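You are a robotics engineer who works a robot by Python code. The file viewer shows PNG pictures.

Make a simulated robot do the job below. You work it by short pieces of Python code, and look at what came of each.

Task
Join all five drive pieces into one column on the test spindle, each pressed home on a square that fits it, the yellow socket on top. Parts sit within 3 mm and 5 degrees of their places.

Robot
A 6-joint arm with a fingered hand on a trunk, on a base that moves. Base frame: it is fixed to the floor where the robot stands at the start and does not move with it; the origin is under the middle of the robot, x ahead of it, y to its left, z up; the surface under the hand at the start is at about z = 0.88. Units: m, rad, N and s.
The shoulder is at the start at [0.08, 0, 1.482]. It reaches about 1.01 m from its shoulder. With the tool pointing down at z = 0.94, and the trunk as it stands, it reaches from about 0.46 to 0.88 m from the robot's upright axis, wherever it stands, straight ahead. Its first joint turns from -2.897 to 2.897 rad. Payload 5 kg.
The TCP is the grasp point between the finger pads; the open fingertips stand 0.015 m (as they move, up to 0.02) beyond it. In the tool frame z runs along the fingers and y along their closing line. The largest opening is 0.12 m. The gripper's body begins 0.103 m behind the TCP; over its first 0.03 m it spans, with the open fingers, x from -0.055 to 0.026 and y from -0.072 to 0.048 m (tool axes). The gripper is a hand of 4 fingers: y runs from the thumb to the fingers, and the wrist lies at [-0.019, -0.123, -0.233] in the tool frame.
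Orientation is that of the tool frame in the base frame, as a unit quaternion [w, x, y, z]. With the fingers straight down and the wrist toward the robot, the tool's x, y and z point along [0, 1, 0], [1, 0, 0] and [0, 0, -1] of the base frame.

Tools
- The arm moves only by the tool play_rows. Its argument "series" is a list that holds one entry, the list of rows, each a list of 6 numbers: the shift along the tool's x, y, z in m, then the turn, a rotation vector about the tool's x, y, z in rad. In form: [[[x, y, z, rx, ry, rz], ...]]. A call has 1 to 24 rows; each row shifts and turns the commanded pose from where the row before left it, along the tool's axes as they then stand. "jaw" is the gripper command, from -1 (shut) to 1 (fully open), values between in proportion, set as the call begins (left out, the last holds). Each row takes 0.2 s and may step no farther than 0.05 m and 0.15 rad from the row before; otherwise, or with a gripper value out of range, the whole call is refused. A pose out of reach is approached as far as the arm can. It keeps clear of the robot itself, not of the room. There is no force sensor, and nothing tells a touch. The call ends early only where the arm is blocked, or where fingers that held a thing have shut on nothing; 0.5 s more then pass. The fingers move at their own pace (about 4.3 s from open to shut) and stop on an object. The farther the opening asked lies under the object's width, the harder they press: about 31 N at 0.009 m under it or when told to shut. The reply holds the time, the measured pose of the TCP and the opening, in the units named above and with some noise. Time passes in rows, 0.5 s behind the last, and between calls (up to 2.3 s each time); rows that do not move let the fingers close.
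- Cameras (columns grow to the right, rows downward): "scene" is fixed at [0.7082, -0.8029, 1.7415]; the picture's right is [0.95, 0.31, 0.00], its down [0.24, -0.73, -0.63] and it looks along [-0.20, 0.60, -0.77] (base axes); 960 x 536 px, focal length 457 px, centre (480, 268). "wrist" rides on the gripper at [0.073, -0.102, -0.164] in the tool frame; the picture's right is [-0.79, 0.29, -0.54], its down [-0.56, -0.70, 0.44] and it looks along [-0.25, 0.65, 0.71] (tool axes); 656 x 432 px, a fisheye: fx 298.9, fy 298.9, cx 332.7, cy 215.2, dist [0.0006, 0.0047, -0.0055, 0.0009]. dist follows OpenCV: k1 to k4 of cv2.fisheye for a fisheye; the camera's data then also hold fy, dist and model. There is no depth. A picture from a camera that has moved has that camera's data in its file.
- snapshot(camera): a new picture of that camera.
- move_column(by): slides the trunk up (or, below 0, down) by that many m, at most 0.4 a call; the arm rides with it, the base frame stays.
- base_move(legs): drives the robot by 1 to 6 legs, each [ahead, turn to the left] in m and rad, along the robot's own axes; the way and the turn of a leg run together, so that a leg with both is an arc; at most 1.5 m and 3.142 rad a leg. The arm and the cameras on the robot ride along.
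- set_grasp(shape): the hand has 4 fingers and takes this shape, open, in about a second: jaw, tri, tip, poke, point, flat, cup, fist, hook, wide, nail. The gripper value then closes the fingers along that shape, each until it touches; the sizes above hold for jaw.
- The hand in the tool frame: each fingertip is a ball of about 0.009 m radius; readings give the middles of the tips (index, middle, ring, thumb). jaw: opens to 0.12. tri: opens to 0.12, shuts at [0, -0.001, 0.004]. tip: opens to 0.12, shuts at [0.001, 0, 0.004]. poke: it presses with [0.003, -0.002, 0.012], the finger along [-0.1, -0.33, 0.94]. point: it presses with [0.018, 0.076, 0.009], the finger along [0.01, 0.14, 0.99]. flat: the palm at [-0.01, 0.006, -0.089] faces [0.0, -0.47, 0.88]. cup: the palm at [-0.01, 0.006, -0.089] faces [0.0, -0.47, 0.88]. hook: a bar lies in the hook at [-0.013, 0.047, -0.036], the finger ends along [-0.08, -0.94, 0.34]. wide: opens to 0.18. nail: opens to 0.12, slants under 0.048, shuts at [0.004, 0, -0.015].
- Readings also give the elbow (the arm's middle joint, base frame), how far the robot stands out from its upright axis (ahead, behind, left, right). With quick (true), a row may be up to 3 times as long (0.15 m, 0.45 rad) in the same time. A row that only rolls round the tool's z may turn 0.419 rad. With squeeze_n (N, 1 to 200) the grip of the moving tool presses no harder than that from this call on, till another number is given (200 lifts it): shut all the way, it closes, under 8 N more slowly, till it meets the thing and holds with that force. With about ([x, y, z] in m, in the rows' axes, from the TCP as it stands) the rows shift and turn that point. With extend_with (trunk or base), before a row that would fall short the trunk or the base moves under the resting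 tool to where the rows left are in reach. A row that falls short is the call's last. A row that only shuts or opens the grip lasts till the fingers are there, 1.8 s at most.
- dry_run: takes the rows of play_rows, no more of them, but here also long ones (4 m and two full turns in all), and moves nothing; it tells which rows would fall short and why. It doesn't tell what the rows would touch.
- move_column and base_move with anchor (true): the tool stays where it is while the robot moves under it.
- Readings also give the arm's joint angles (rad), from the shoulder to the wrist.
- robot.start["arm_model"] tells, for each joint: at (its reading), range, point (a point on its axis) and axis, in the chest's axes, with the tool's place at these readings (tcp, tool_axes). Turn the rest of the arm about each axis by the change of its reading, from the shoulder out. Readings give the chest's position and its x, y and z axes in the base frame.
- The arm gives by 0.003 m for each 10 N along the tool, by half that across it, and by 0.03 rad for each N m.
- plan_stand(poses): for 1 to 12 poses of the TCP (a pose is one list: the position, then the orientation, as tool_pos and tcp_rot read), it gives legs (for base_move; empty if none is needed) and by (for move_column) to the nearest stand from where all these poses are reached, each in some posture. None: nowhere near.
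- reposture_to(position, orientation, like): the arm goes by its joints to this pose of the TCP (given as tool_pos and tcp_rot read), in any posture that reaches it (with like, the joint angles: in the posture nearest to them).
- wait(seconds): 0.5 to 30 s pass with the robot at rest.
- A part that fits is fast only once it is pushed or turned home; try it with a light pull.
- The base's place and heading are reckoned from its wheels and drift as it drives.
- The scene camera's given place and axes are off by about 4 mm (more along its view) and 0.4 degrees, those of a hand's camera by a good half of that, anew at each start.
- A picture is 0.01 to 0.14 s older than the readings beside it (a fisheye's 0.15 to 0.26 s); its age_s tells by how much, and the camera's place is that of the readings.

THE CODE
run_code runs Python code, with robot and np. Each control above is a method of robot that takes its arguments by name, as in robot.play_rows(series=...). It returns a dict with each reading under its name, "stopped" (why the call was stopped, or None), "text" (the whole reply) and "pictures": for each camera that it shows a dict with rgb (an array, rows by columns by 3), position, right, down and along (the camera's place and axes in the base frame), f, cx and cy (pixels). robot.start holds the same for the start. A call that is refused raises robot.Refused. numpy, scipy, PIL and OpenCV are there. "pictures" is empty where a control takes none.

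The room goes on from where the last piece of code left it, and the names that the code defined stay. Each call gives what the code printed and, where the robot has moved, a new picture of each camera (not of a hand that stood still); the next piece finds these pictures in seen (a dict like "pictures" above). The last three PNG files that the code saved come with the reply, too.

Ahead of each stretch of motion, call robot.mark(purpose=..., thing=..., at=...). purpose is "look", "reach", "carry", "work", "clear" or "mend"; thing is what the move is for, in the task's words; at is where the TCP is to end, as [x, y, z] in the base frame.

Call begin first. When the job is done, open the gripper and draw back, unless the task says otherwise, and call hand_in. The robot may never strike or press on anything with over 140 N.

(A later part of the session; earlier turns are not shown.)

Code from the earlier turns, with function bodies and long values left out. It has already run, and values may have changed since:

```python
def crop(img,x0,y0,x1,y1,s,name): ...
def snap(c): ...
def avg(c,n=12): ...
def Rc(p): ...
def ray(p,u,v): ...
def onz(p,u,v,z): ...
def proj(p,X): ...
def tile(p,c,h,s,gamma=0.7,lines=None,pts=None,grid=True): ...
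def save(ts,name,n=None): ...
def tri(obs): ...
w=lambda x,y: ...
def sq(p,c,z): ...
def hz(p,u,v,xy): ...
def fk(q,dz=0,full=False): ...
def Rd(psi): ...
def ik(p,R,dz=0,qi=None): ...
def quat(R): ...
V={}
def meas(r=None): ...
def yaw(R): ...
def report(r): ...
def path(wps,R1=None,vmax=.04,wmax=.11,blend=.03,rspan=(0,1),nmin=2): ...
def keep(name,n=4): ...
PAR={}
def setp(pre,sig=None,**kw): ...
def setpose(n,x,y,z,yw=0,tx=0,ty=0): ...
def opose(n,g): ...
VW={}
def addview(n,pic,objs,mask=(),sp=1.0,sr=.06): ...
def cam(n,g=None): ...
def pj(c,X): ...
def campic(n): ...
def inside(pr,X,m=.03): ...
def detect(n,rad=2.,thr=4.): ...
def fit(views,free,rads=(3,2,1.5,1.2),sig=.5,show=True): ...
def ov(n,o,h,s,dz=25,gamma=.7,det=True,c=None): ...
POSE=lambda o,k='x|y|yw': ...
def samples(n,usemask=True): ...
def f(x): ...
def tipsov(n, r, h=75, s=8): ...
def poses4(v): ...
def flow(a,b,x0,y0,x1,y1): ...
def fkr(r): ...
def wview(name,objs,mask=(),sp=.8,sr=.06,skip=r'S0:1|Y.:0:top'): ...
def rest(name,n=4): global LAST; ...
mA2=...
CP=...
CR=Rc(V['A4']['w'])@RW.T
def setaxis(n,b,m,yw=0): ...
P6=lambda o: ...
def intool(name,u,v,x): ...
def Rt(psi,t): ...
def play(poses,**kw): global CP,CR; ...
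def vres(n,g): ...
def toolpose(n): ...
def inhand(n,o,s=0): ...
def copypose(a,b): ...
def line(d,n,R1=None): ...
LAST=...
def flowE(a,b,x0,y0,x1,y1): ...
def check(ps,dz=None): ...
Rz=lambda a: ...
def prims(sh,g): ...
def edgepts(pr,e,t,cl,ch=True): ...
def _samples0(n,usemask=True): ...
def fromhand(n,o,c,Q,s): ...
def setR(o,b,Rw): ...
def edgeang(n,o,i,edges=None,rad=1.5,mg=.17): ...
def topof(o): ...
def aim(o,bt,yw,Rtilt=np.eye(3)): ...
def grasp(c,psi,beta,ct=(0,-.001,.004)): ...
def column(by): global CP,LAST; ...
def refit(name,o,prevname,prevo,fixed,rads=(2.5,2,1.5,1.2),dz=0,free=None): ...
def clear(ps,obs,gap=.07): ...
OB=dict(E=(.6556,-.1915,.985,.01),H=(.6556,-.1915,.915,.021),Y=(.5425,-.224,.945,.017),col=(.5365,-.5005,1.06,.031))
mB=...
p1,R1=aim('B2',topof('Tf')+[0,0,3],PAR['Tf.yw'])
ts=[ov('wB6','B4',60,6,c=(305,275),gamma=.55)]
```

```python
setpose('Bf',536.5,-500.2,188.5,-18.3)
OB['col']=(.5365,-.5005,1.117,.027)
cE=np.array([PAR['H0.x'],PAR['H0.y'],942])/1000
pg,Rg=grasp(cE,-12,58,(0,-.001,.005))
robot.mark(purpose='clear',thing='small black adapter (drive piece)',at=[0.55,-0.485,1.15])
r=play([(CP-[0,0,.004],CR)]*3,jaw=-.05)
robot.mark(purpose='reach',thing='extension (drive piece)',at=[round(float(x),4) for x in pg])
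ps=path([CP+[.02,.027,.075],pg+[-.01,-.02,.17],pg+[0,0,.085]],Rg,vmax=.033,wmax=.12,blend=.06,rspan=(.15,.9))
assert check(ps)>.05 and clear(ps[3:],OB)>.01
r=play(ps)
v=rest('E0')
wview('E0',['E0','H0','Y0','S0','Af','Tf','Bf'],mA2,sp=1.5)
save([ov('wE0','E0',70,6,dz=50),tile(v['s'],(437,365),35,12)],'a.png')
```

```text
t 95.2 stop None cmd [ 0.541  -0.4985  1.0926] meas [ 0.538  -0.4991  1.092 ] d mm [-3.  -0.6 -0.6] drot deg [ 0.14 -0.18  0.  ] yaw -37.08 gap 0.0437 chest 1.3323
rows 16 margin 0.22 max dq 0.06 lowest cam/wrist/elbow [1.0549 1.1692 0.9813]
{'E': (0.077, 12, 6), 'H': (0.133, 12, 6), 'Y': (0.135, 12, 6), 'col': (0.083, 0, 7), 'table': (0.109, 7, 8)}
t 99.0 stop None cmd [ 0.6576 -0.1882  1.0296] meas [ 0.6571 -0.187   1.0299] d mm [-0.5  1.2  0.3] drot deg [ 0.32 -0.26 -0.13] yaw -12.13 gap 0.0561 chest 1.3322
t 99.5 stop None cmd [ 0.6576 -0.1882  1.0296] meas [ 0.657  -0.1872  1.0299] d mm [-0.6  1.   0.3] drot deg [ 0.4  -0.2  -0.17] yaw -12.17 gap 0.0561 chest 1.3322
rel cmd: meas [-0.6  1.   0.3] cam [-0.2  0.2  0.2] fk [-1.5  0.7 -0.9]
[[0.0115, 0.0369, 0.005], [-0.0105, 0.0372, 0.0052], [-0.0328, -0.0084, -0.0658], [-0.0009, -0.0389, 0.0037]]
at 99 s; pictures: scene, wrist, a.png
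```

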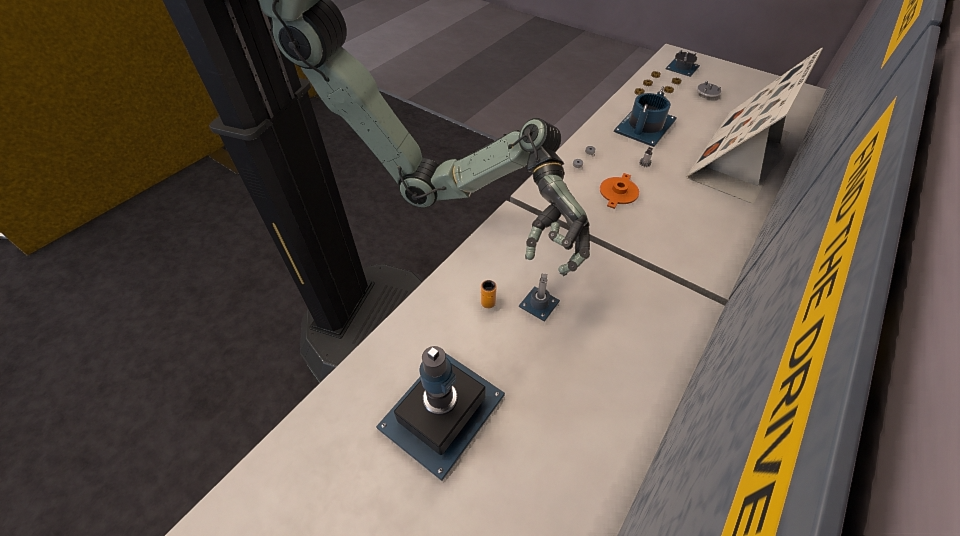

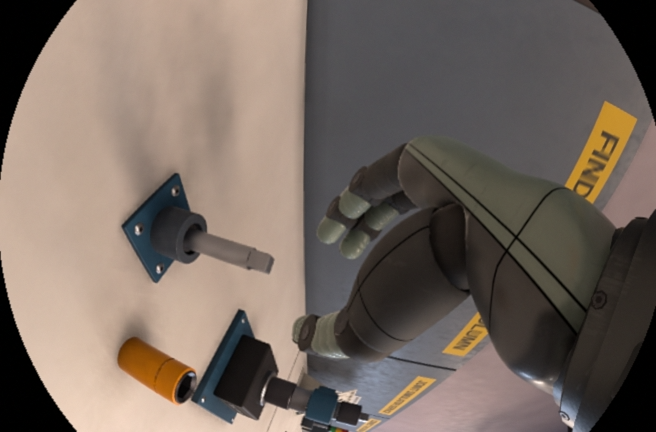

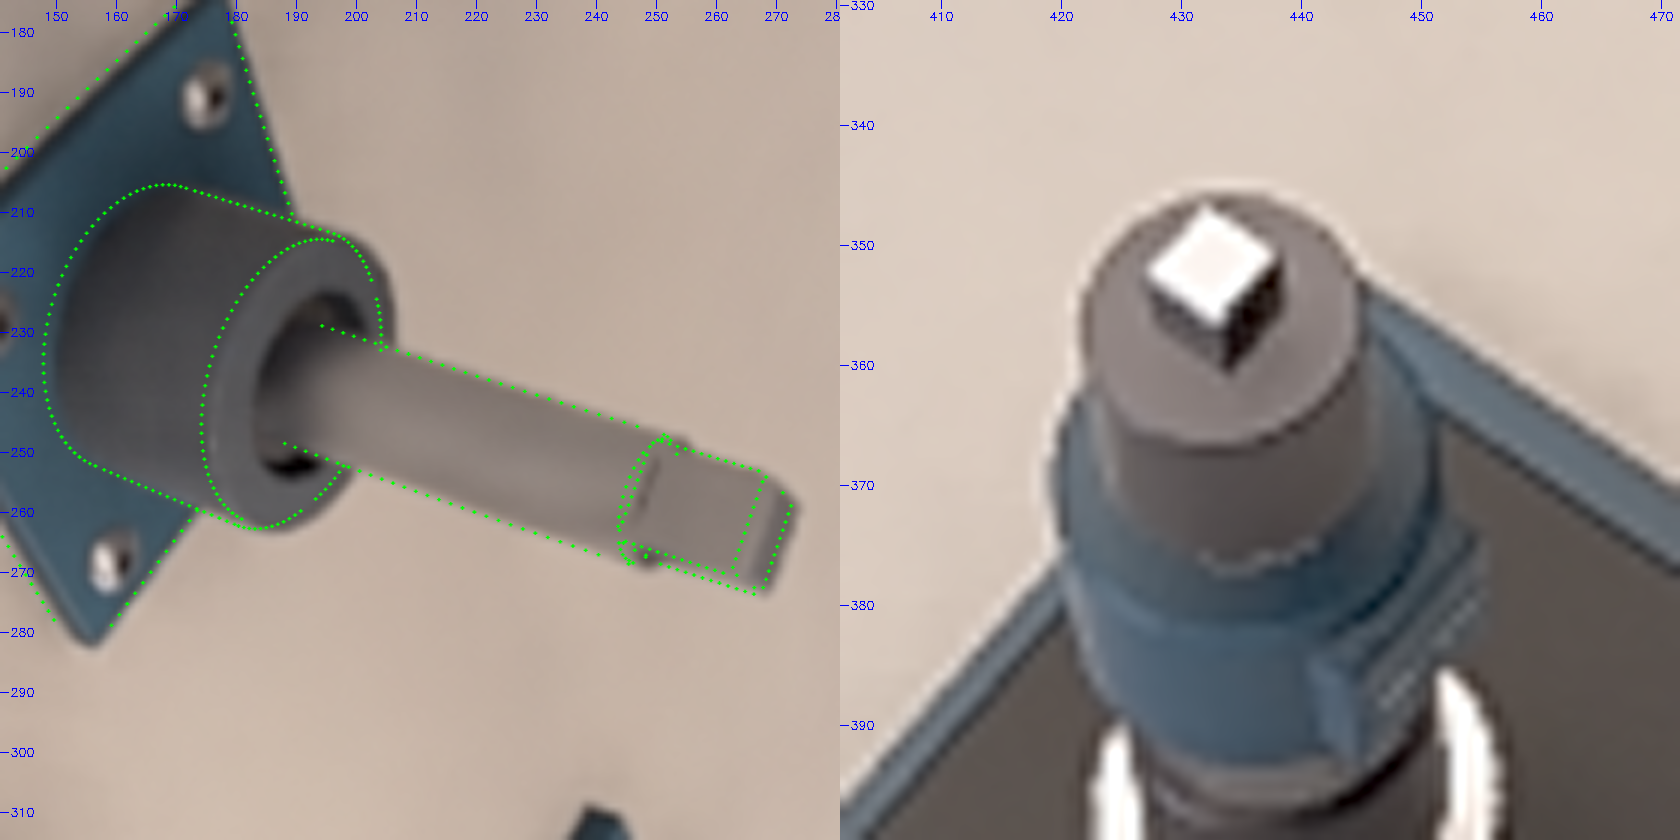

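```python
PAR['E.h']=86; PAR['E.l']=13.5; PAR['vwE0.z']=-1
VW['wE0']['skip']='S0:1|Y.:0:top|H0:1:top|Tf:[24]|E0:2:b'
fit(['s0','w0','wB0','wA0','wE0'],[POSE('E0'),POSE('H0'),r'[EH]\..*',r'vwE0\..'],rads=(2.5,2,1.5,1.2)); edgeang('wE0','E0',2)
addview('sE0',V['E0']['s'],['Bf','Tf','Af','S0']); VW['sE0']['skip']='S0:[01]|Af:1|Tf:4|Tf:2:top|Bf:1:t[23]'
fit(['sE0'],[POSE('Bf')],rads=(1.5,1.2)); edgeang('sE0','Bf',1)
cE=np.array([PAR['E0.x'],PAR['E0.y'],941])/1000
pg,Rg=grasp(cE,-12,58,(0,-.001,.005)); pg-=np.array([PAR['vwE0.'+k] for k in 'xyz'])/1000
ps=path([pg],Rg,vmax=.022); clear(ps,OB)
r=play(ps,jaw=-.35)
v=rest('E1')
wview('E1',['E0','H0','Y0','S0','Af','Tf','Bf'],mB,sp=1.5,skip=VW['wE0']['skip'])
fit(['wE1'],[r'vwE1\..'],rads=(3,2,1.5,1.2)); print(inhand('wE1','E0',56))
save([ov('wE0','E0',70,5,dz=50),ov('wE1','E0',70,5,dz=40)],'a.png'); save([ov('sE0','Bf',25,14,dz=20),tile(v['s'],(545,285),35,10)],'b.png')
```

```text
{'s0': (791, 0.1), 'w0': (302, 0.2), 'wB0': (264, 0.1), 'wA0': (400, 0.16), 'wE0': (749, 0.2)}
  E r0=12.00(3.00) h0=26.00(3.00) r=8.31(0.06) h=85.68(0.31) l=15.02(0.22) s=12.78(0.15) cb=0.80(0.30) ct=1.50(0.30) cq=1.01(0.28)
  H a=68.79(0.11) t=5.03(0.15) r=20.84(0.08) h=34.82(0.37)
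  E0 x=655.52(0.16) y=-191.01(0.54) yw=10.18(0.86)
  H0 x=655.67(0.06) y=-192.09(0.08) yw=-17.73(0.13)
  vwE0 x=-0.47(0.18) y=2.04(0.13) z=0.37(0.27) a=-0.04(0.03) b=0.04(0.04) c=-0.06(0.02)
   wE0 E0 t0 9.8 off -2.55 con 22 res 0.17 L 12
   wE0 E0 t1 13.8 off 0.77 con 45 res 0.04 L 3
   wE0 E0 t2 6.1 off 0.01 con 65 res 0.27 L 11
   wE0 E0 t3 7.0 off -0.16 con 56 res 0.02 L 4
   wE0 E0 b0 7.7 off 2.30 con 19 res 0.16 L 12
   wE0 E0 b1 11.2 off 1.27 con 38 res 0.05 L 4
{'sE0': (322, 0.2)}
  Bf x=536.26(0.15) y=-500.10(0.17) yw=-17.61(2.70)
   sE0 Bf t0 -17.9 off -0.01 con 175 res 0.07 L 5
   sE0 Bf t1 -19.1 off -0.13 con 170 res 0.09 L 5
   sE0 Bf t2 -19.2 off -0.12 con 194 res 0.05 L 5
   sE0 Bf t3 -19.2 off -0.66 con 249 res 0.06 L 5
   sE0 Bf b2 -13.6 off -0.36 con 43 res 0.23 L 5
   sE0 Bf b3 -15.2 off -0.03 con 80 res 0.13 L 5
{'E': (0.006, 6, 7), 'H': (0.057, 6, 6), 'Y': (0.088, 6, 6), 'col': (0.311, 3, 7), 'table': (0.06, 6, 0)}
t 101.1 stop None cmd [ 0.6578 -0.1891  0.9433] meas [ 0.6576 -0.1875  0.944 ] d mm [-0.2  1.6  0.7] drot deg [ 0.25 -0.26 -0.3 ] yaw -12.30 gap 0.0382 chest 1.3323
t 101.6 stop None cmd [ 0.6578 -0.1891  0.9433] meas [ 0.6576 -0.1876  0.944 ] d mm [-0.2  1.5  0.7] drot deg [ 0.36 -0.3  -0.19] yaw -12.19 gap 0.0382 chest 1.3322
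rel cmd: meas [-0.2  1.5  0.7] cam [-0.5  1.   0.1] fk [-2.3  1.6 -1.7]
[[0.0109, 0.029, 0.0054], [-0.0111, 0.0276, 0.0057], [-0.0331, -0.0087, -0.0646], [0.0008, -0.0289, 0.0043]]
{'wE1': (550, 0.2)}
  vwE1 x=-1.56(0.14) y=2.09(0.14) z=0.80(0.15) a=0.10(0.02) b=0.10(0.03) c=0.00(0.03)
(array([0.176 , 0.1278, 4.9759]), array([[ 0.2059,  0.4945, -0.8444],
       [ 0.9251, -0.3797,  0.0033],
       [-0.3191, -0.7819, -0.5356]]))
at 102 s; pictures: scene, wrist, a.png, b.png
```

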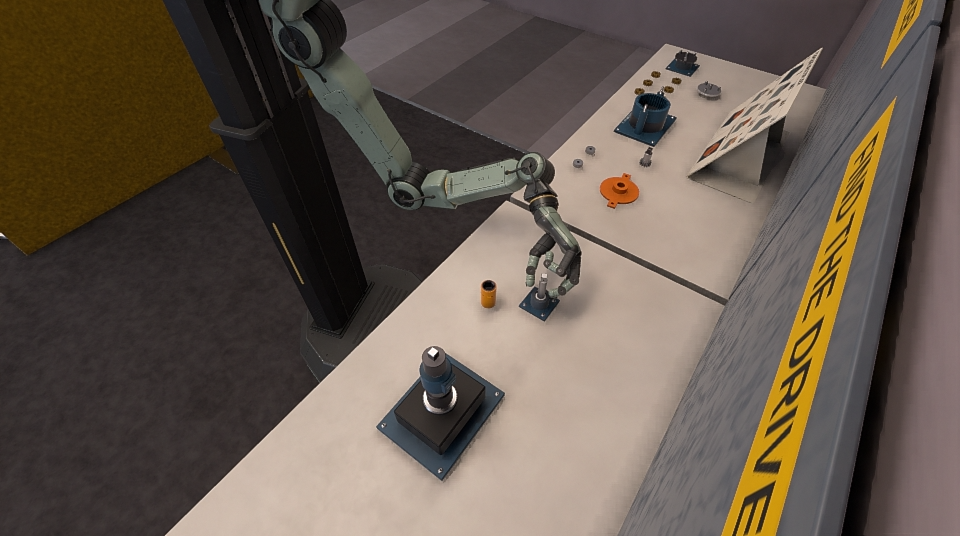

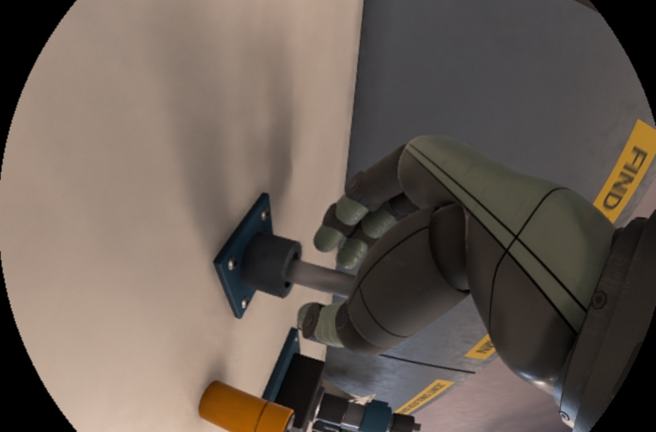

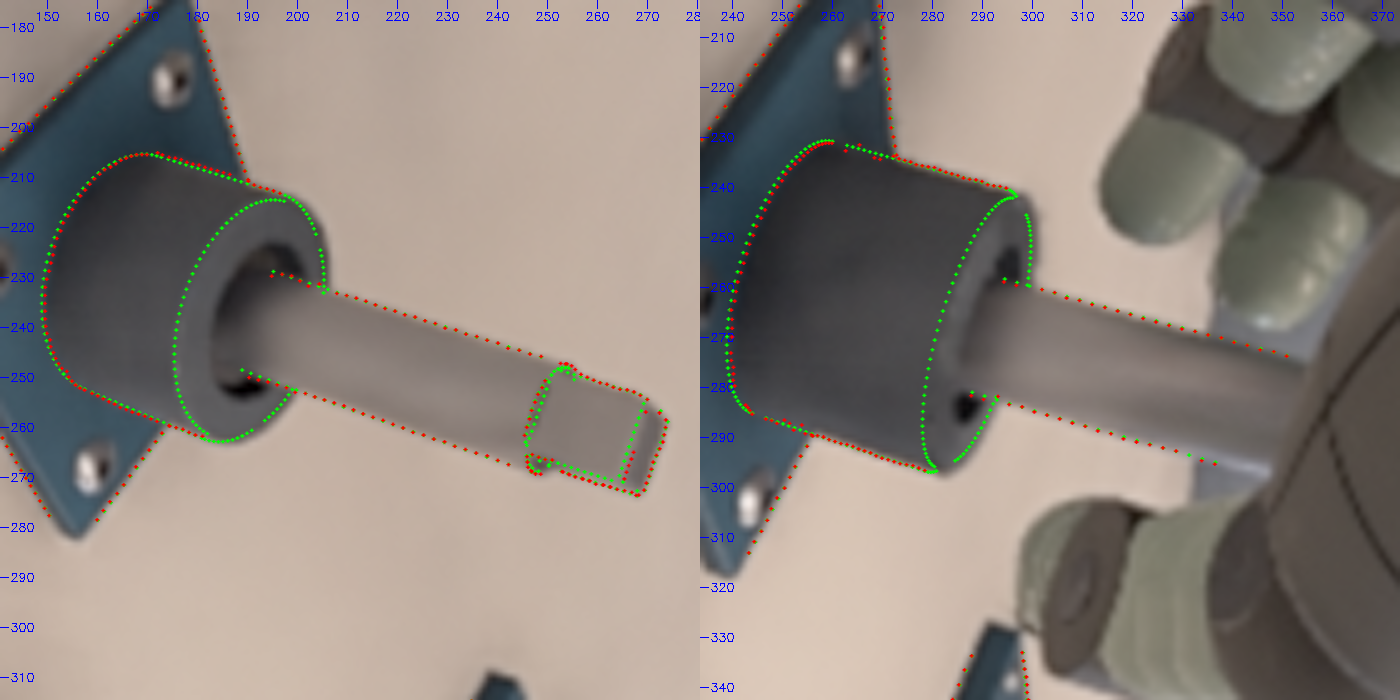

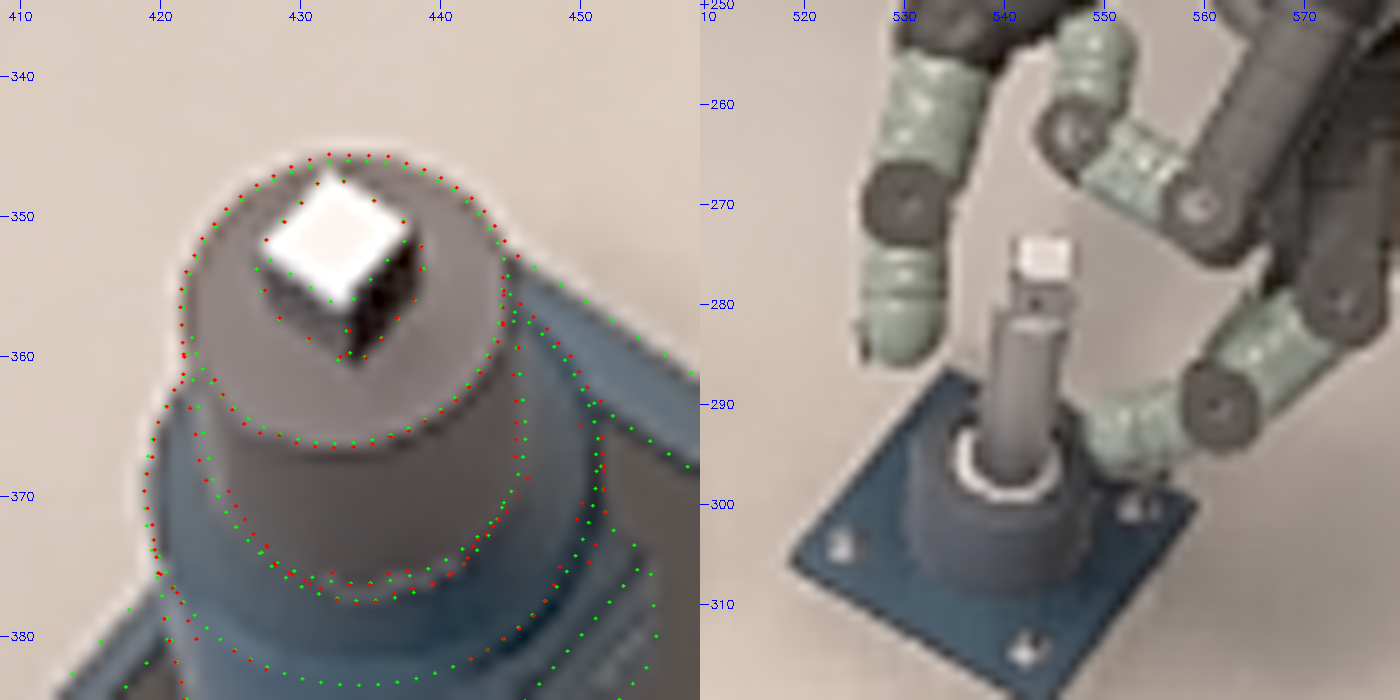

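```python
PAR['Bf.yw']=-18.8
pg=CP+CR@[0,.0013,0]+[0,-.0005,0]
r=play([(pg,CR),(pg,CR)],jaw=-1,squeeze_n=10); print(r['fingertips'])
v=rest('E2')
if LAST['fingertips'][2][2]>-.074: v=rest('E2')
robot.mark(purpose='carry',thing='extension (drive piece) onto the small adapter',at=[0.54,-0.498,1.161])
r=play(line([0,0,.018],5))
v=rest('E3')
save([tile(V[k]['w'],(310,275),50,7) for k in('E2','E3')]+[tile(V[k]['s'],(543,285),25,14) for k in('E2','E3')],'a.png',2)
```

```text
t 102.5 stop None cmd [ 0.6591 -0.1899  0.9433] meas [ 0.6586 -0.1895  0.9429] d mm [-0.5  0.4 -0.4] drot deg [ 0.36 -0.3  -0.19] yaw -12.19 gap 0.0204 chest 1.3322
[[0.0111, 0.019, 0.0049], [-0.011, 0.0174, 0.0054], [-0.0331, -0.0087, -0.0646], [0.0001, -0.0215, 0.0041]]
t 103.0 stop None cmd [ 0.6591 -0.1899  0.9433] meas [ 0.6588 -0.1891  0.9431] d mm [-0.3  0.8 -0.2] drot deg [ 0.36 -0.3  -0.19] yaw -12.19 gap 0.0086 chest 1.3323
rel cmd: meas [-0.3  0.8 -0.2] cam [ 0.6  0.2 -0.2] fk [-1.   1.4 -0.6]
[[0.0121, 0.012, 0.0057], [-0.011, 0.0123, 0.0053], [-0.0331, -0.0087, -0.0646], [0.0, -0.0204, 0.0042]]
t 103.5 stop None cmd [ 0.6591 -0.1899  0.9433] meas [ 0.6577 -0.1887  0.9431] d mm [-1.4  1.2 -0.2] drot deg [ 0.36 -0.3  -0.19] yaw -12.19 gap 0.0085 chest 1.3323
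rel cmd: meas [-1.4  1.2 -0.2] cam [-1.7 -1.2  0.6] fk [-2.   0.3 -1.1]
[[0.0118, 0.0119, 0.0046], [-0.0112, 0.0121, 0.006], [-0.033, -0.0082, -0.0689], [-0.0003, -0.0184, 0.0038]]
t 104.9 stop None cmd [ 0.6591 -0.1899  0.9613] meas [ 0.6589 -0.1899  0.9612] d mm [-0.2 -0.  -0.1] drot deg [ 0.36 -0.3  -0.19] yaw -12.19 gap 0.0082 chest 1.3322
t 105.4 stop None cmd [ 0.6591 -0.1899  0.9613] meas [ 0.6589 -0.1899  0.9612] d mm [-0.2 -0.  -0.1] drot deg [ 0.36 -0.3  -0.19] yaw -12.19 gap 0.0082 chest 1.3322
rel cmd: meas [-0.2 -0.  -0.1] cam [-0.2 -0.2  0. ] fk [-0.7  0.5 -1.6]
[[0.0125, 0.0122, 0.0047], [-0.0109, 0.0113, 0.0061], [-0.0329, -0.0056, -0.0768], [0.0007, -0.0181, 0.0039]]
at 105 s; pictures: scene, wrist, a.png
```

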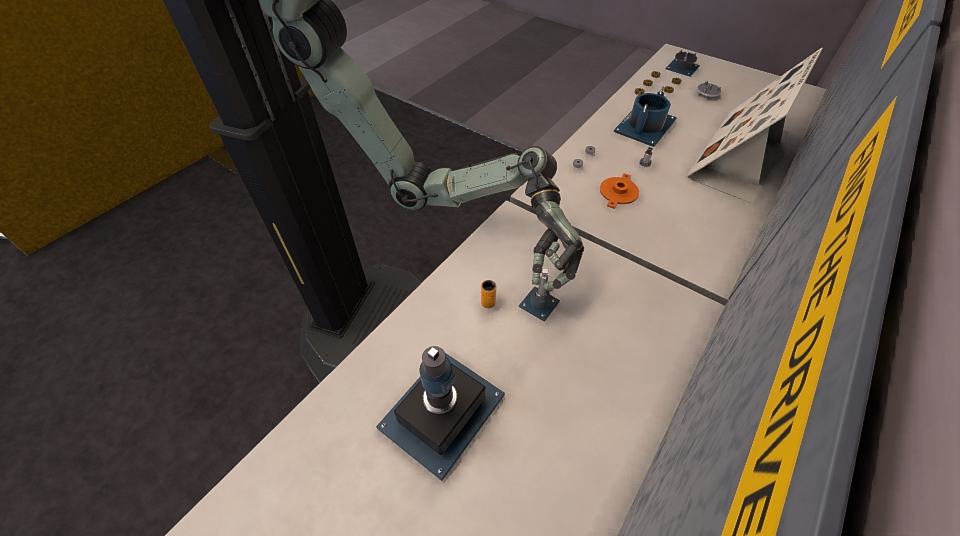

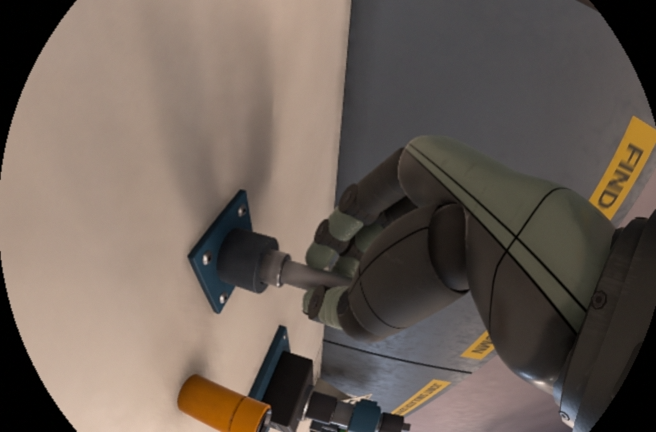

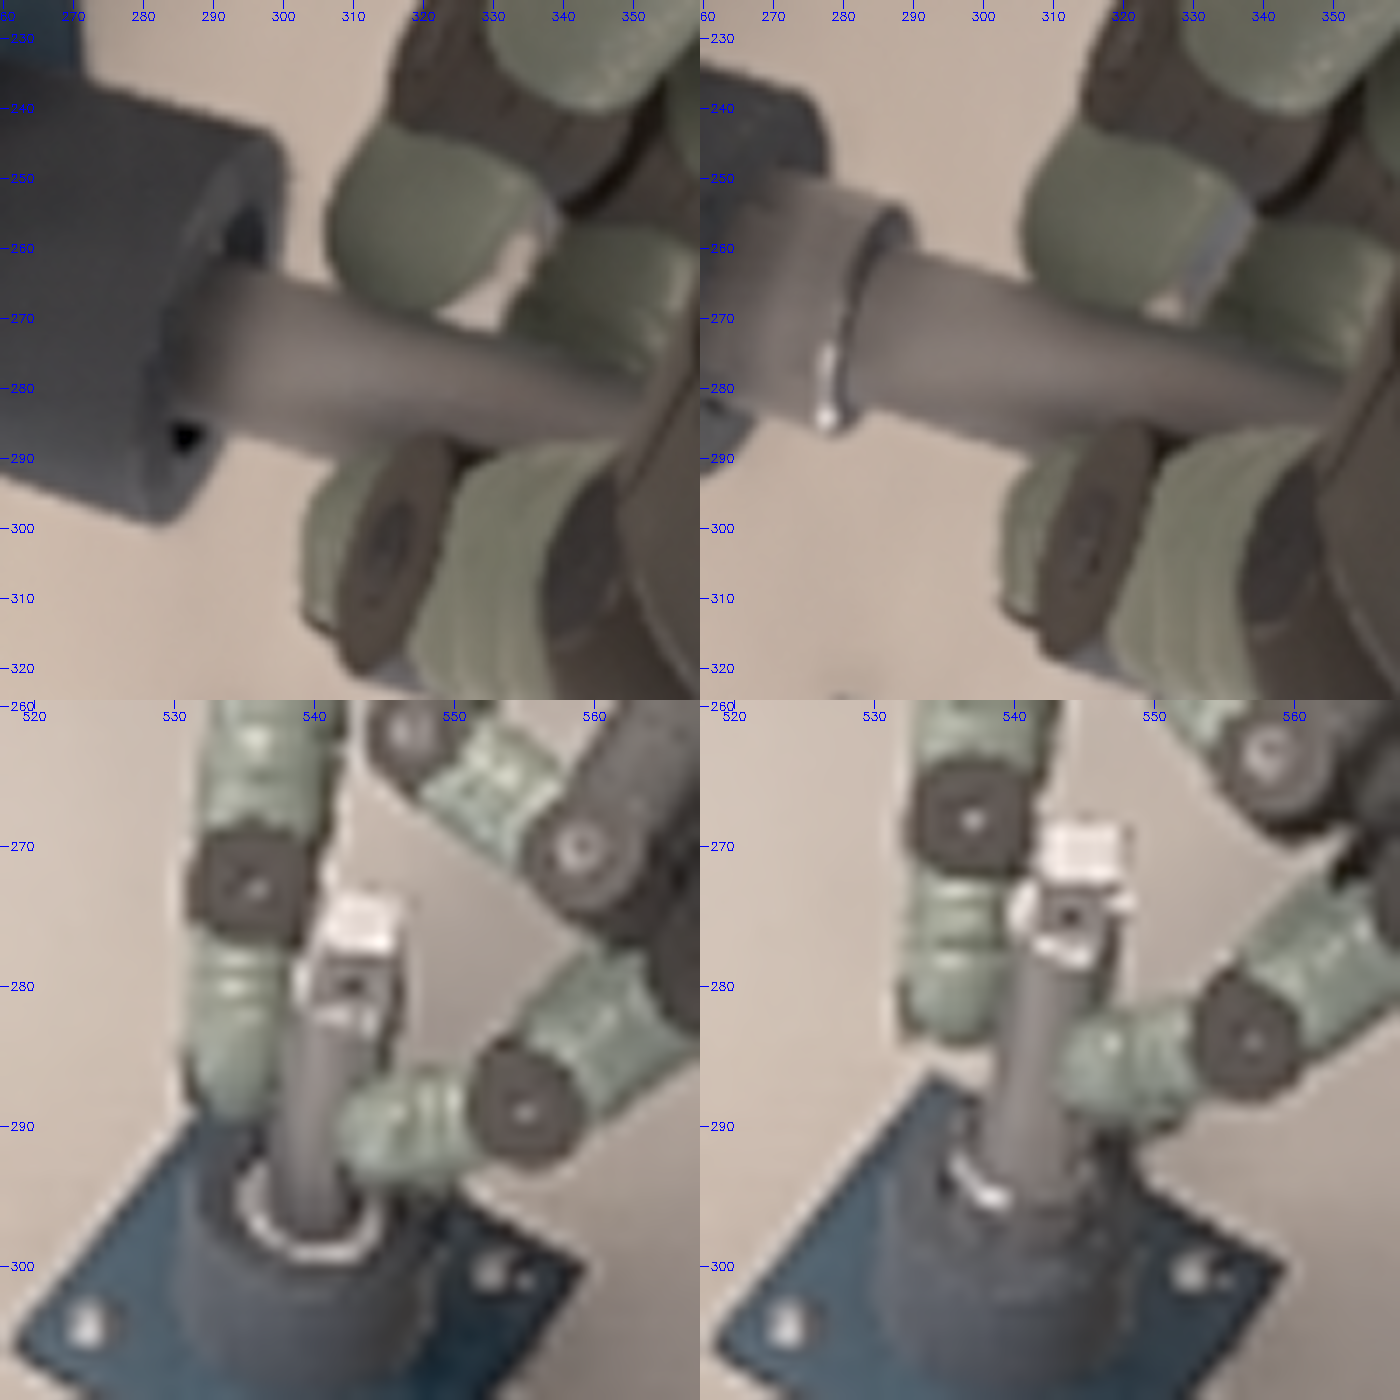

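```python
mE=[[(300,310),(303,292),(317,282),(348,282),(353,270),(364,250),(400,205),(656,100),(656,432),(560,405),(508,370),(490,338),(463,302),(408,328),(378,345),(345,338),(305,324)]]
c_h,Q_h=inhand('wE1','E0'); FIX=['H0','Y0','S0','Af','Tf','Bf']
wview('E3',['E1']+FIX,mE,sp=1,skip='S0:1|Y.:0:top|H0:1:top|Tf:[24]|E.:2:b|E.:1:bot')
for k in 'xyz': setp('vwE3',1,**{k:PAR['vwE1.'+k]})
fromhand('wE3','E1',c_h+[0,-1.5,0],Q_h,0)
addview('sE3',V['E3']['s'],['E1'],[[(542,284),(545,280),(562,275),(562,292),(544,291)],[(530,260),(541,260),(540,272),(538.5,284),(530,285)]]); VW['sE3']['skip']='E.:[01]:(top|bot)|E.:2:b'
fit(['wE3','sE3'],[P6('E1'),r'vwE3\..',r'E\.(r0|h0)'],rads=(2,1.5,1.2)); print(inhand('wE3','E1',56))
p1,R1=aim('E1',topof('Bf')+[0,0,14],PAR['Bf.yw']); print(p1,yaw(R1))
ps=path([CP+[0,0,.16],p1+[.05,.11,.012],p1+[.005,.012,.012],p1],R1,vmax=.025,wmax=.07,blend=.10,rspan=(.17,.9))
assert check(ps)>.05 and clear(ps,{k:OB[k] for k in('Y','col')})>.01
r=play(ps)
v=rest('E4')
c_h,Q_h=inhand('wE3','E1'); FIX=['S0','Af','Tf','Bf']; wview('E4',['E2']+FIX,mE,sp=1.5,skip='S0:1|Tf:2|E.:2:b|E.:1:bot'); fromhand('wE4','E2',c_h,Q_h,0)
addview('sE4',v['s'],['E2']+FIX)
save([ov('wE4','E2',90,4,c=(270,270)),ov('sE4','E2',30,12,dz=40)],'a.png')
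```

```text
{'wE3': (632, 0.21), 'sE3': (28, 0.22)}
  E r0=12.58(0.10) h0=27.39(1.74)
  vwE3 x=-0.36(0.16) y=1.45(0.13) z=0.26(0.16) a=0.10(0.02) b=0.05(0.04) c=0.06(0.03)
  E1 x=657.24(0.41) y=-195.88(1.36) z=21.03(1.49) yw=9.49(4.18) tx=-2.76(0.75) ty=-1.07(0.27)
(array([ 0.8247, -1.6776,  6.8307]), array([[ 0.1913,  0.5388, -0.8204],
       [ 0.9293, -0.3685, -0.0253],
       [-0.316 , -0.7575, -0.5712]]))
shift mm [-120.97 -304.23  229.22] turn deg [  2.97   0.37 -28.28]
[ 0.5404 -0.4988  1.1907] -40.2540182923201
rows 22 margin 0.26 max dq 0.05 lowest cam/wrist/elbow [0.9915 1.1058 0.9671]
{'Y': (0.096, 0, 6), 'col': (0.096, 21, 6), 'table': (0.083, 0, 0)}
t 110.3 stop None cmd [ 0.5404 -0.4988  1.1907] meas [ 0.5383 -0.4991  1.1896] d mm [-2.1 -0.3 -1.1] drot deg [-0.05 -0.05 -0.27] yaw -40.53 gap 0.0082 chest 1.3322
t 110.8 stop None cmd [ 0.5404 -0.4988  1.1907] meas [ 0.5385 -0.4989  1.1897] d mm [-1.9 -0.1 -1. ] drot deg [-0.14 -0.1  -0.22] yaw -40.48 gap 0.0082 chest 1.3322
rel cmd: meas [-1.9 -0.1 -1. ] cam [-0.4 -1.2 -0.9] fk [-2.8  0.5 -2.3]
[[0.0125, 0.0122, 0.0047], [-0.0109, 0.0113, 0.0061], [-0.0329, -0.0056, -0.0768], [0.0007, -0.0182, 0.0044]]
at 111 s; pictures: scene, wrist, a.png
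```

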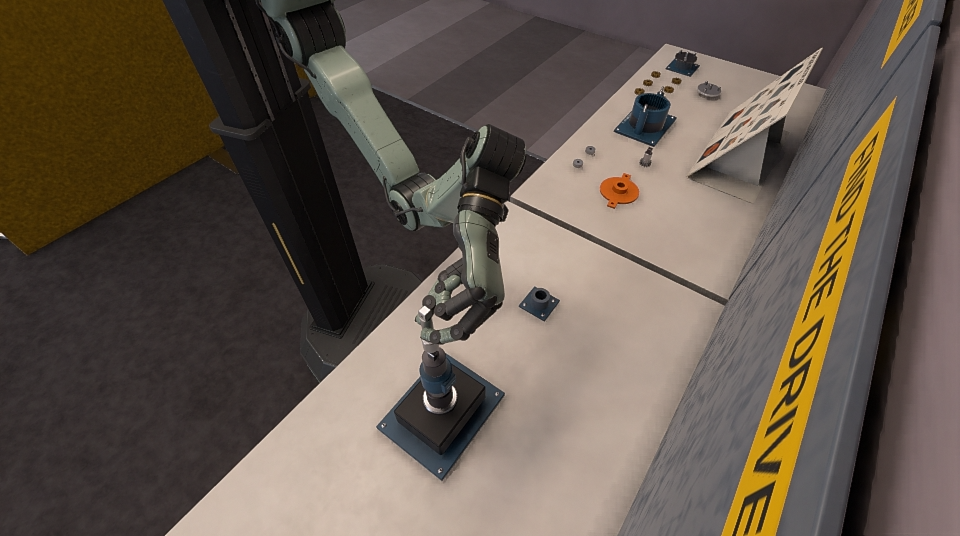

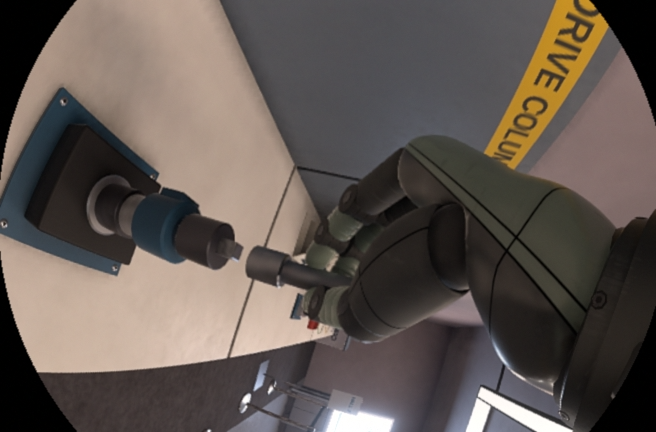

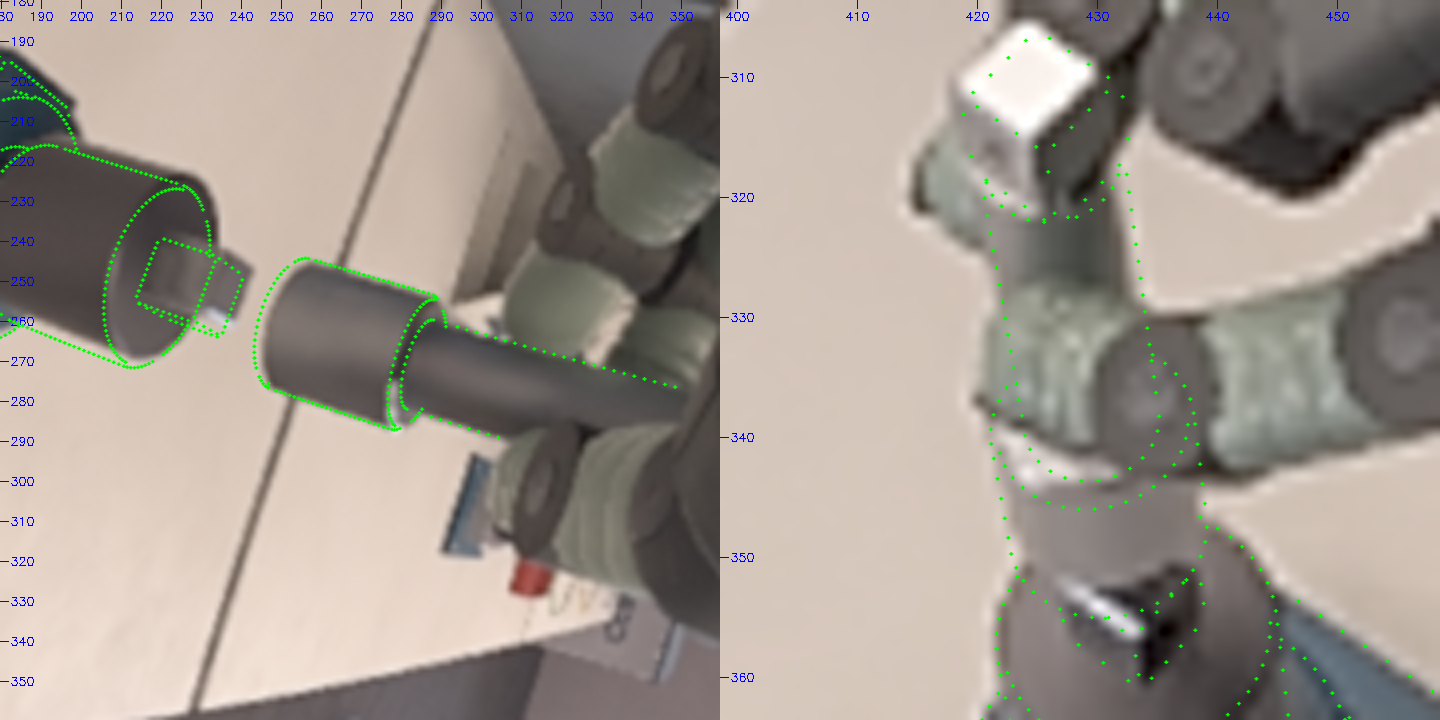

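```python
PAR['E.h0']=25.4; PAR['E.r0']=12.2; setp('E',1.5,h=85); setp('E',.7,l=14.3); PAR['E2.z']+=1; PAR['E2.x']-=1.5;PAR['E2.y']+=1
PAR['vwE4.x']=-1.8; PAR['vwE4.z']=-1
addview('sE4',V['E4']['s'],['E2']+FIX,[[(419,337),(421,326),(460,320),(460,345),(432,344),(421,340)],[(412,312),(419,313),(422,327),(412,324)]]); VW['sE4']['skip']='S0:[01]|Af:1|Tf:4|Tf:2:top|Bf:1|E.:1:(top|bot)|E.:0:top|E.:2:b'
fit(['wE4','sE4'],[P6('E2'),r'vwE4\..',r'E\.(r0|h0|h|l|cb|ct)'],rads=(3,2,1.5,1.2))
aim('E2',topof('Bf'),PAR['Bf.yw']); edgeang('sE4','E2',2); edgeang('wE4','Bf',1); print(inhand('wE4','E2',56))
save([ov('wE4','E2',70,7,c=(270,260))],'a.png'); save([ov('sE4','E2',32,14,dz=40)],'b.png')
```

```text
{'wE4': (829, 0.21), 'sE4': (334, 0.2)}
  E r0=12.32(0.05) h0=25.52(0.24) h=84.91(0.87) l=14.28(0.65) cb=0.82(0.24) ct=1.19(0.25)
  vwE4 x=-2.19(0.20) y=0.39(0.25) z=-1.05(0.14) a=0.08(0.04) b=-0.01(0.02) c=-0.02(0.05)
  E2 x=533.52(0.10) y=-499.44(0.29) z=251.30(0.23) yw=-20.79(2.35) tx=0.35(0.31) ty=0.00(0.13)
shift mm [  2.74  -0.66 -15.05] turn deg [-0.35 -0.01  1.99]
   sE4 E2 t0 -20.9 off -0.13 con 208 res 0.09 L 6
   sE4 E2 t1 -20.1 off -0.26 con 108 res 0.05 L 6
   sE4 E2 t2 -22.2 off -0.04 con 130 res 0.07 L 6
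   sE4 E2 t3 -20.5 off -0.29 con 223 res 0.07 L 6
   sE4 E2 b2 -13.9 off 2.19 con 70 res 0.14 L 4
   sE4 E2 b3 -28.5 off 2.07 con 47 res 0.77 L 6
   wE4 Bf t0 -23.0 off -0.45 con 6 res 0.20 L 12
   wE4 Bf t1 -19.1 off -1.13 con 87 res 0.02 L 6
   wE4 Bf t2 -17.5 off 1.01 con 76 res 0.13 L 11
   wE4 Bf t3 -18.4 off -0.22 con 82 res 0.03 L 6
   wE4 Bf b0 -4.1 off -0.37 con 7 res 0.18 L 11
   wE4 Bf b1 -11.0 off -0.95 con 6 res 0.15 L 6
(array([-0.4329, -2.5239,  4.6446]), array([[ 0.1731,  0.5372, -0.8255],
       [ 0.9413, -0.3368, -0.0218],
       [-0.2897, -0.7733, -0.564 ]]))
at 111 s; pictures: a.png, b.png
```

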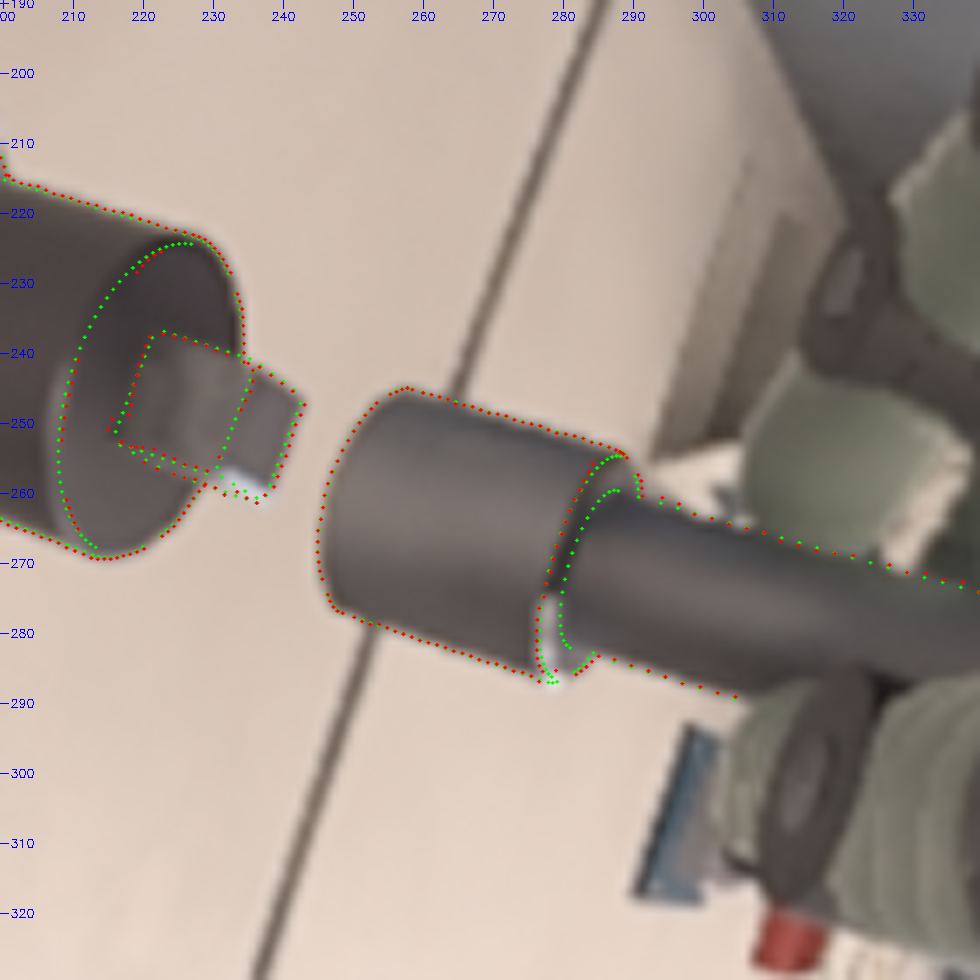

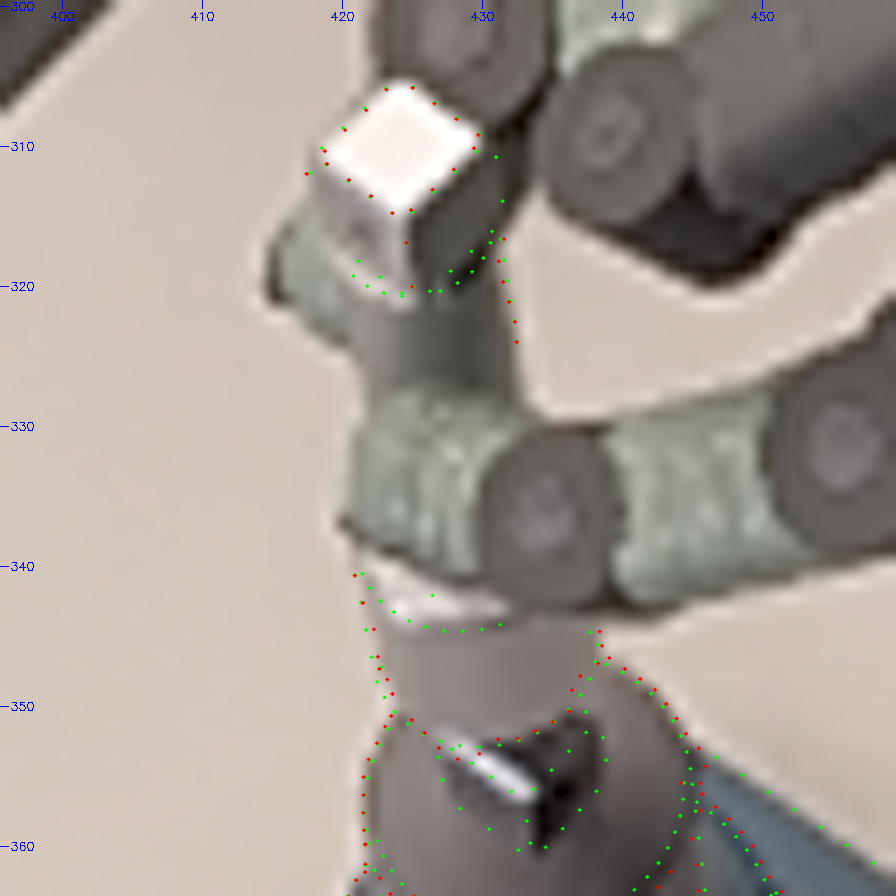

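```python
p1,R1=aim('E2',topof('Bf')+[0,0,3],PAR['Bf.yw'])
r=play(line(p1-CP,3,R1))
v=rest('E5')
refit('E5','E3','E4','E2',FIX)
aim('E3',topof('Bf'),PAR['Bf.yw']); edgeang('sE5','E3',2,['t0','t1','t2','t3'])
save([ov('wE5','E3',60,7,c=(275,262)),ov('sE5','E3',30,14,dz=45)],'a.png')
```

```text
shift mm [  2.74  -0.66 -12.05] turn deg [-0.35 -0.01  1.99]
t 111.6 stop None cmd [ 0.5431 -0.4989  1.1786] meas [ 0.5414 -0.4979  1.1775] d mm [-1.7  1.  -1.1] drot deg [ 0.26 -0.19 -0.34] yaw -38.60 gap 0.0082 chest 1.3322
t 112.1 stop None cmd [ 0.5431 -0.4989  1.1786] meas [ 0.5413 -0.4979  1.1776] d mm [-1.8  1.  -1. ] drot deg [ 0.4  -0.12 -0.29] yaw -38.55 gap 0.0082 chest 1.3322
rel cmd: meas [-1.8  1.  -1. ] cam [-1.1 -0.4 -1.4] fk [-2.4  0.9 -1.9]
[[0.0125, 0.0122, 0.0047], [-0.0109, 0.0113, 0.0061], [-0.0329, -0.0056, -0.0768], [0.0007, -0.0182, 0.0044]]
{'sE5': (332, 0.2), 'wE5': (825, 0.2)}
  vwE5 x=-1.99(0.19) y=1.34(0.22) z=-0.94(0.13) a=0.01(0.04) b=-0.18(0.02) c=-0.02(0.05)
  E3 x=536.58(0.09) y=-498.61(0.24) z=239.55(0.11) yw=-18.77(2.46) tx=0.61(0.22) ty=-0.02(0.12)
shift mm [-0.32 -1.5  -3.3 ] turn deg [-0.61  0.02 -0.03]
   sE5 E3 t0 -19.4 off -0.11 con 213 res 0.08 L 6
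   sE5 E3 t1 -15.0 off -0.65 con 138 res 0.04 L 6
   sE5 E3 t2 -22.5 off 0.06 con 115 res 0.16 L 6
   sE5 E3 t3 -19.0 off -0.16 con 232 res 0.05 L 6
at 112 s; pictures: scene, wrist, a.png
```

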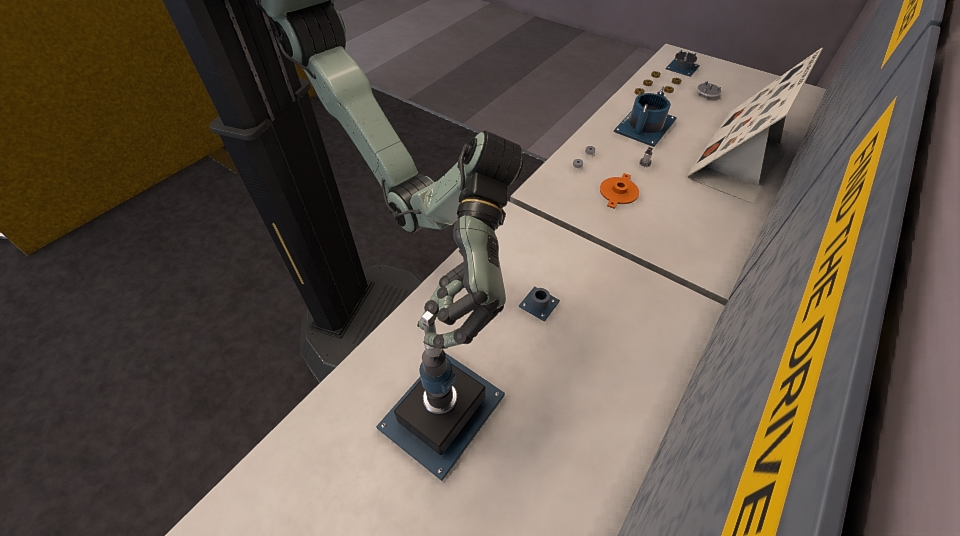

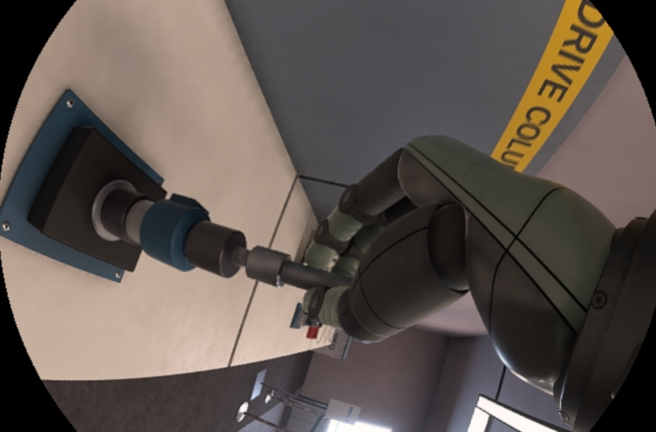

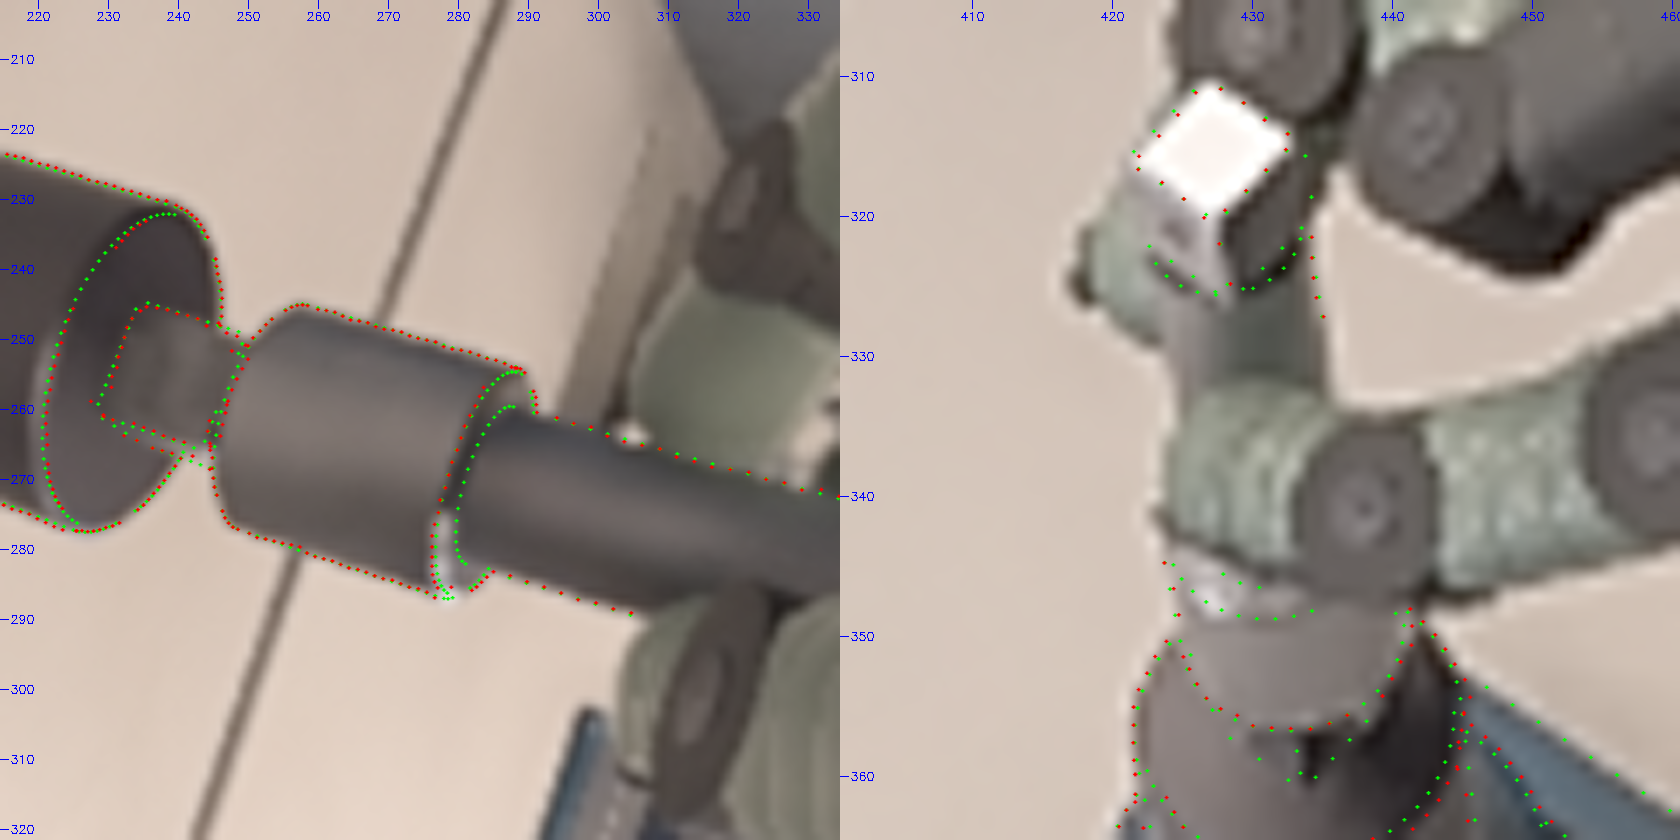

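```python
p1,R1=aim('E3',topof('Bf')+[0,0,1.2],PAR['Bf.yw'])
r=play(line(p1-CP,2,R1))
v=rest('E6')
refit('E6','E4','E5','E3',FIX)
aim('E4',topof('Bf'),PAR['Bf.yw']); edgeang('sE6','E4',2,['t0','t1','t2','t3'])
save([ov('wE6','E4',60,7,c=(275,262)),ov('sE6','E4',30,14,dz=45)],'a.png')
```

```text
shift mm [-0.32 -1.5  -2.1 ] turn deg [-0.61  0.02 -0.03]
t 112.9 stop None cmd [ 0.5428 -0.4997  1.1765] meas [ 0.5407 -0.4987  1.1757] d mm [-2.1  1.  -0.8] drot deg [ 0.41  0.14 -0.3 ] yaw -38.60 gap 0.0082 chest 1.3322
t 113.4 stop None cmd [ 0.5428 -0.4997  1.1765] meas [ 0.5408 -0.4989  1.1758] d mm [-2.   0.8 -0.7] drot deg [ 0.37  0.01 -0.22] yaw -38.53 gap 0.0082 chest 1.3322
rel cmd: meas [-2.   0.8 -0.7] cam [-2.4  0.6 -1.1] fk [-3.2  0.  -1.8]
[[0.0125, 0.0122, 0.0047], [-0.0109, 0.0113, 0.0061], [-0.0329, -0.0056, -0.0768], [0.0007, -0.0182, 0.0044]]
{'sE6': (332, 0.2), 'wE6': (819, 0.2)}
  vwE6 x=-2.16(0.19) y=1.06(0.22) z=-0.63(0.13) a=0.06(0.04) b=0.05(0.02) c=-0.02(0.05)
  E4 x=535.63(0.09) y=-500.41(0.16) z=237.72(0.11) yw=-18.26(2.40) tx=0.03(0.01) ty=0.31(0.12)
shift mm [ 0.64  0.31 -1.47] turn deg [-0.04 -0.31 -0.54]
   sE6 E4 t0 -19.7 off -0.17 con 210 res 0.08 L 6
   sE6 E4 t1 -16.2 off -0.30 con 134 res 0.02 L 6
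   sE6 E4 t2 -23.4 off 0.25 con 109 res 0.15 L 6
   sE6 E4 t3 -18.6 off -0.12 con 217 res 0.03 L 6
at 113 s; pictures: scene, wrist, a.png
```

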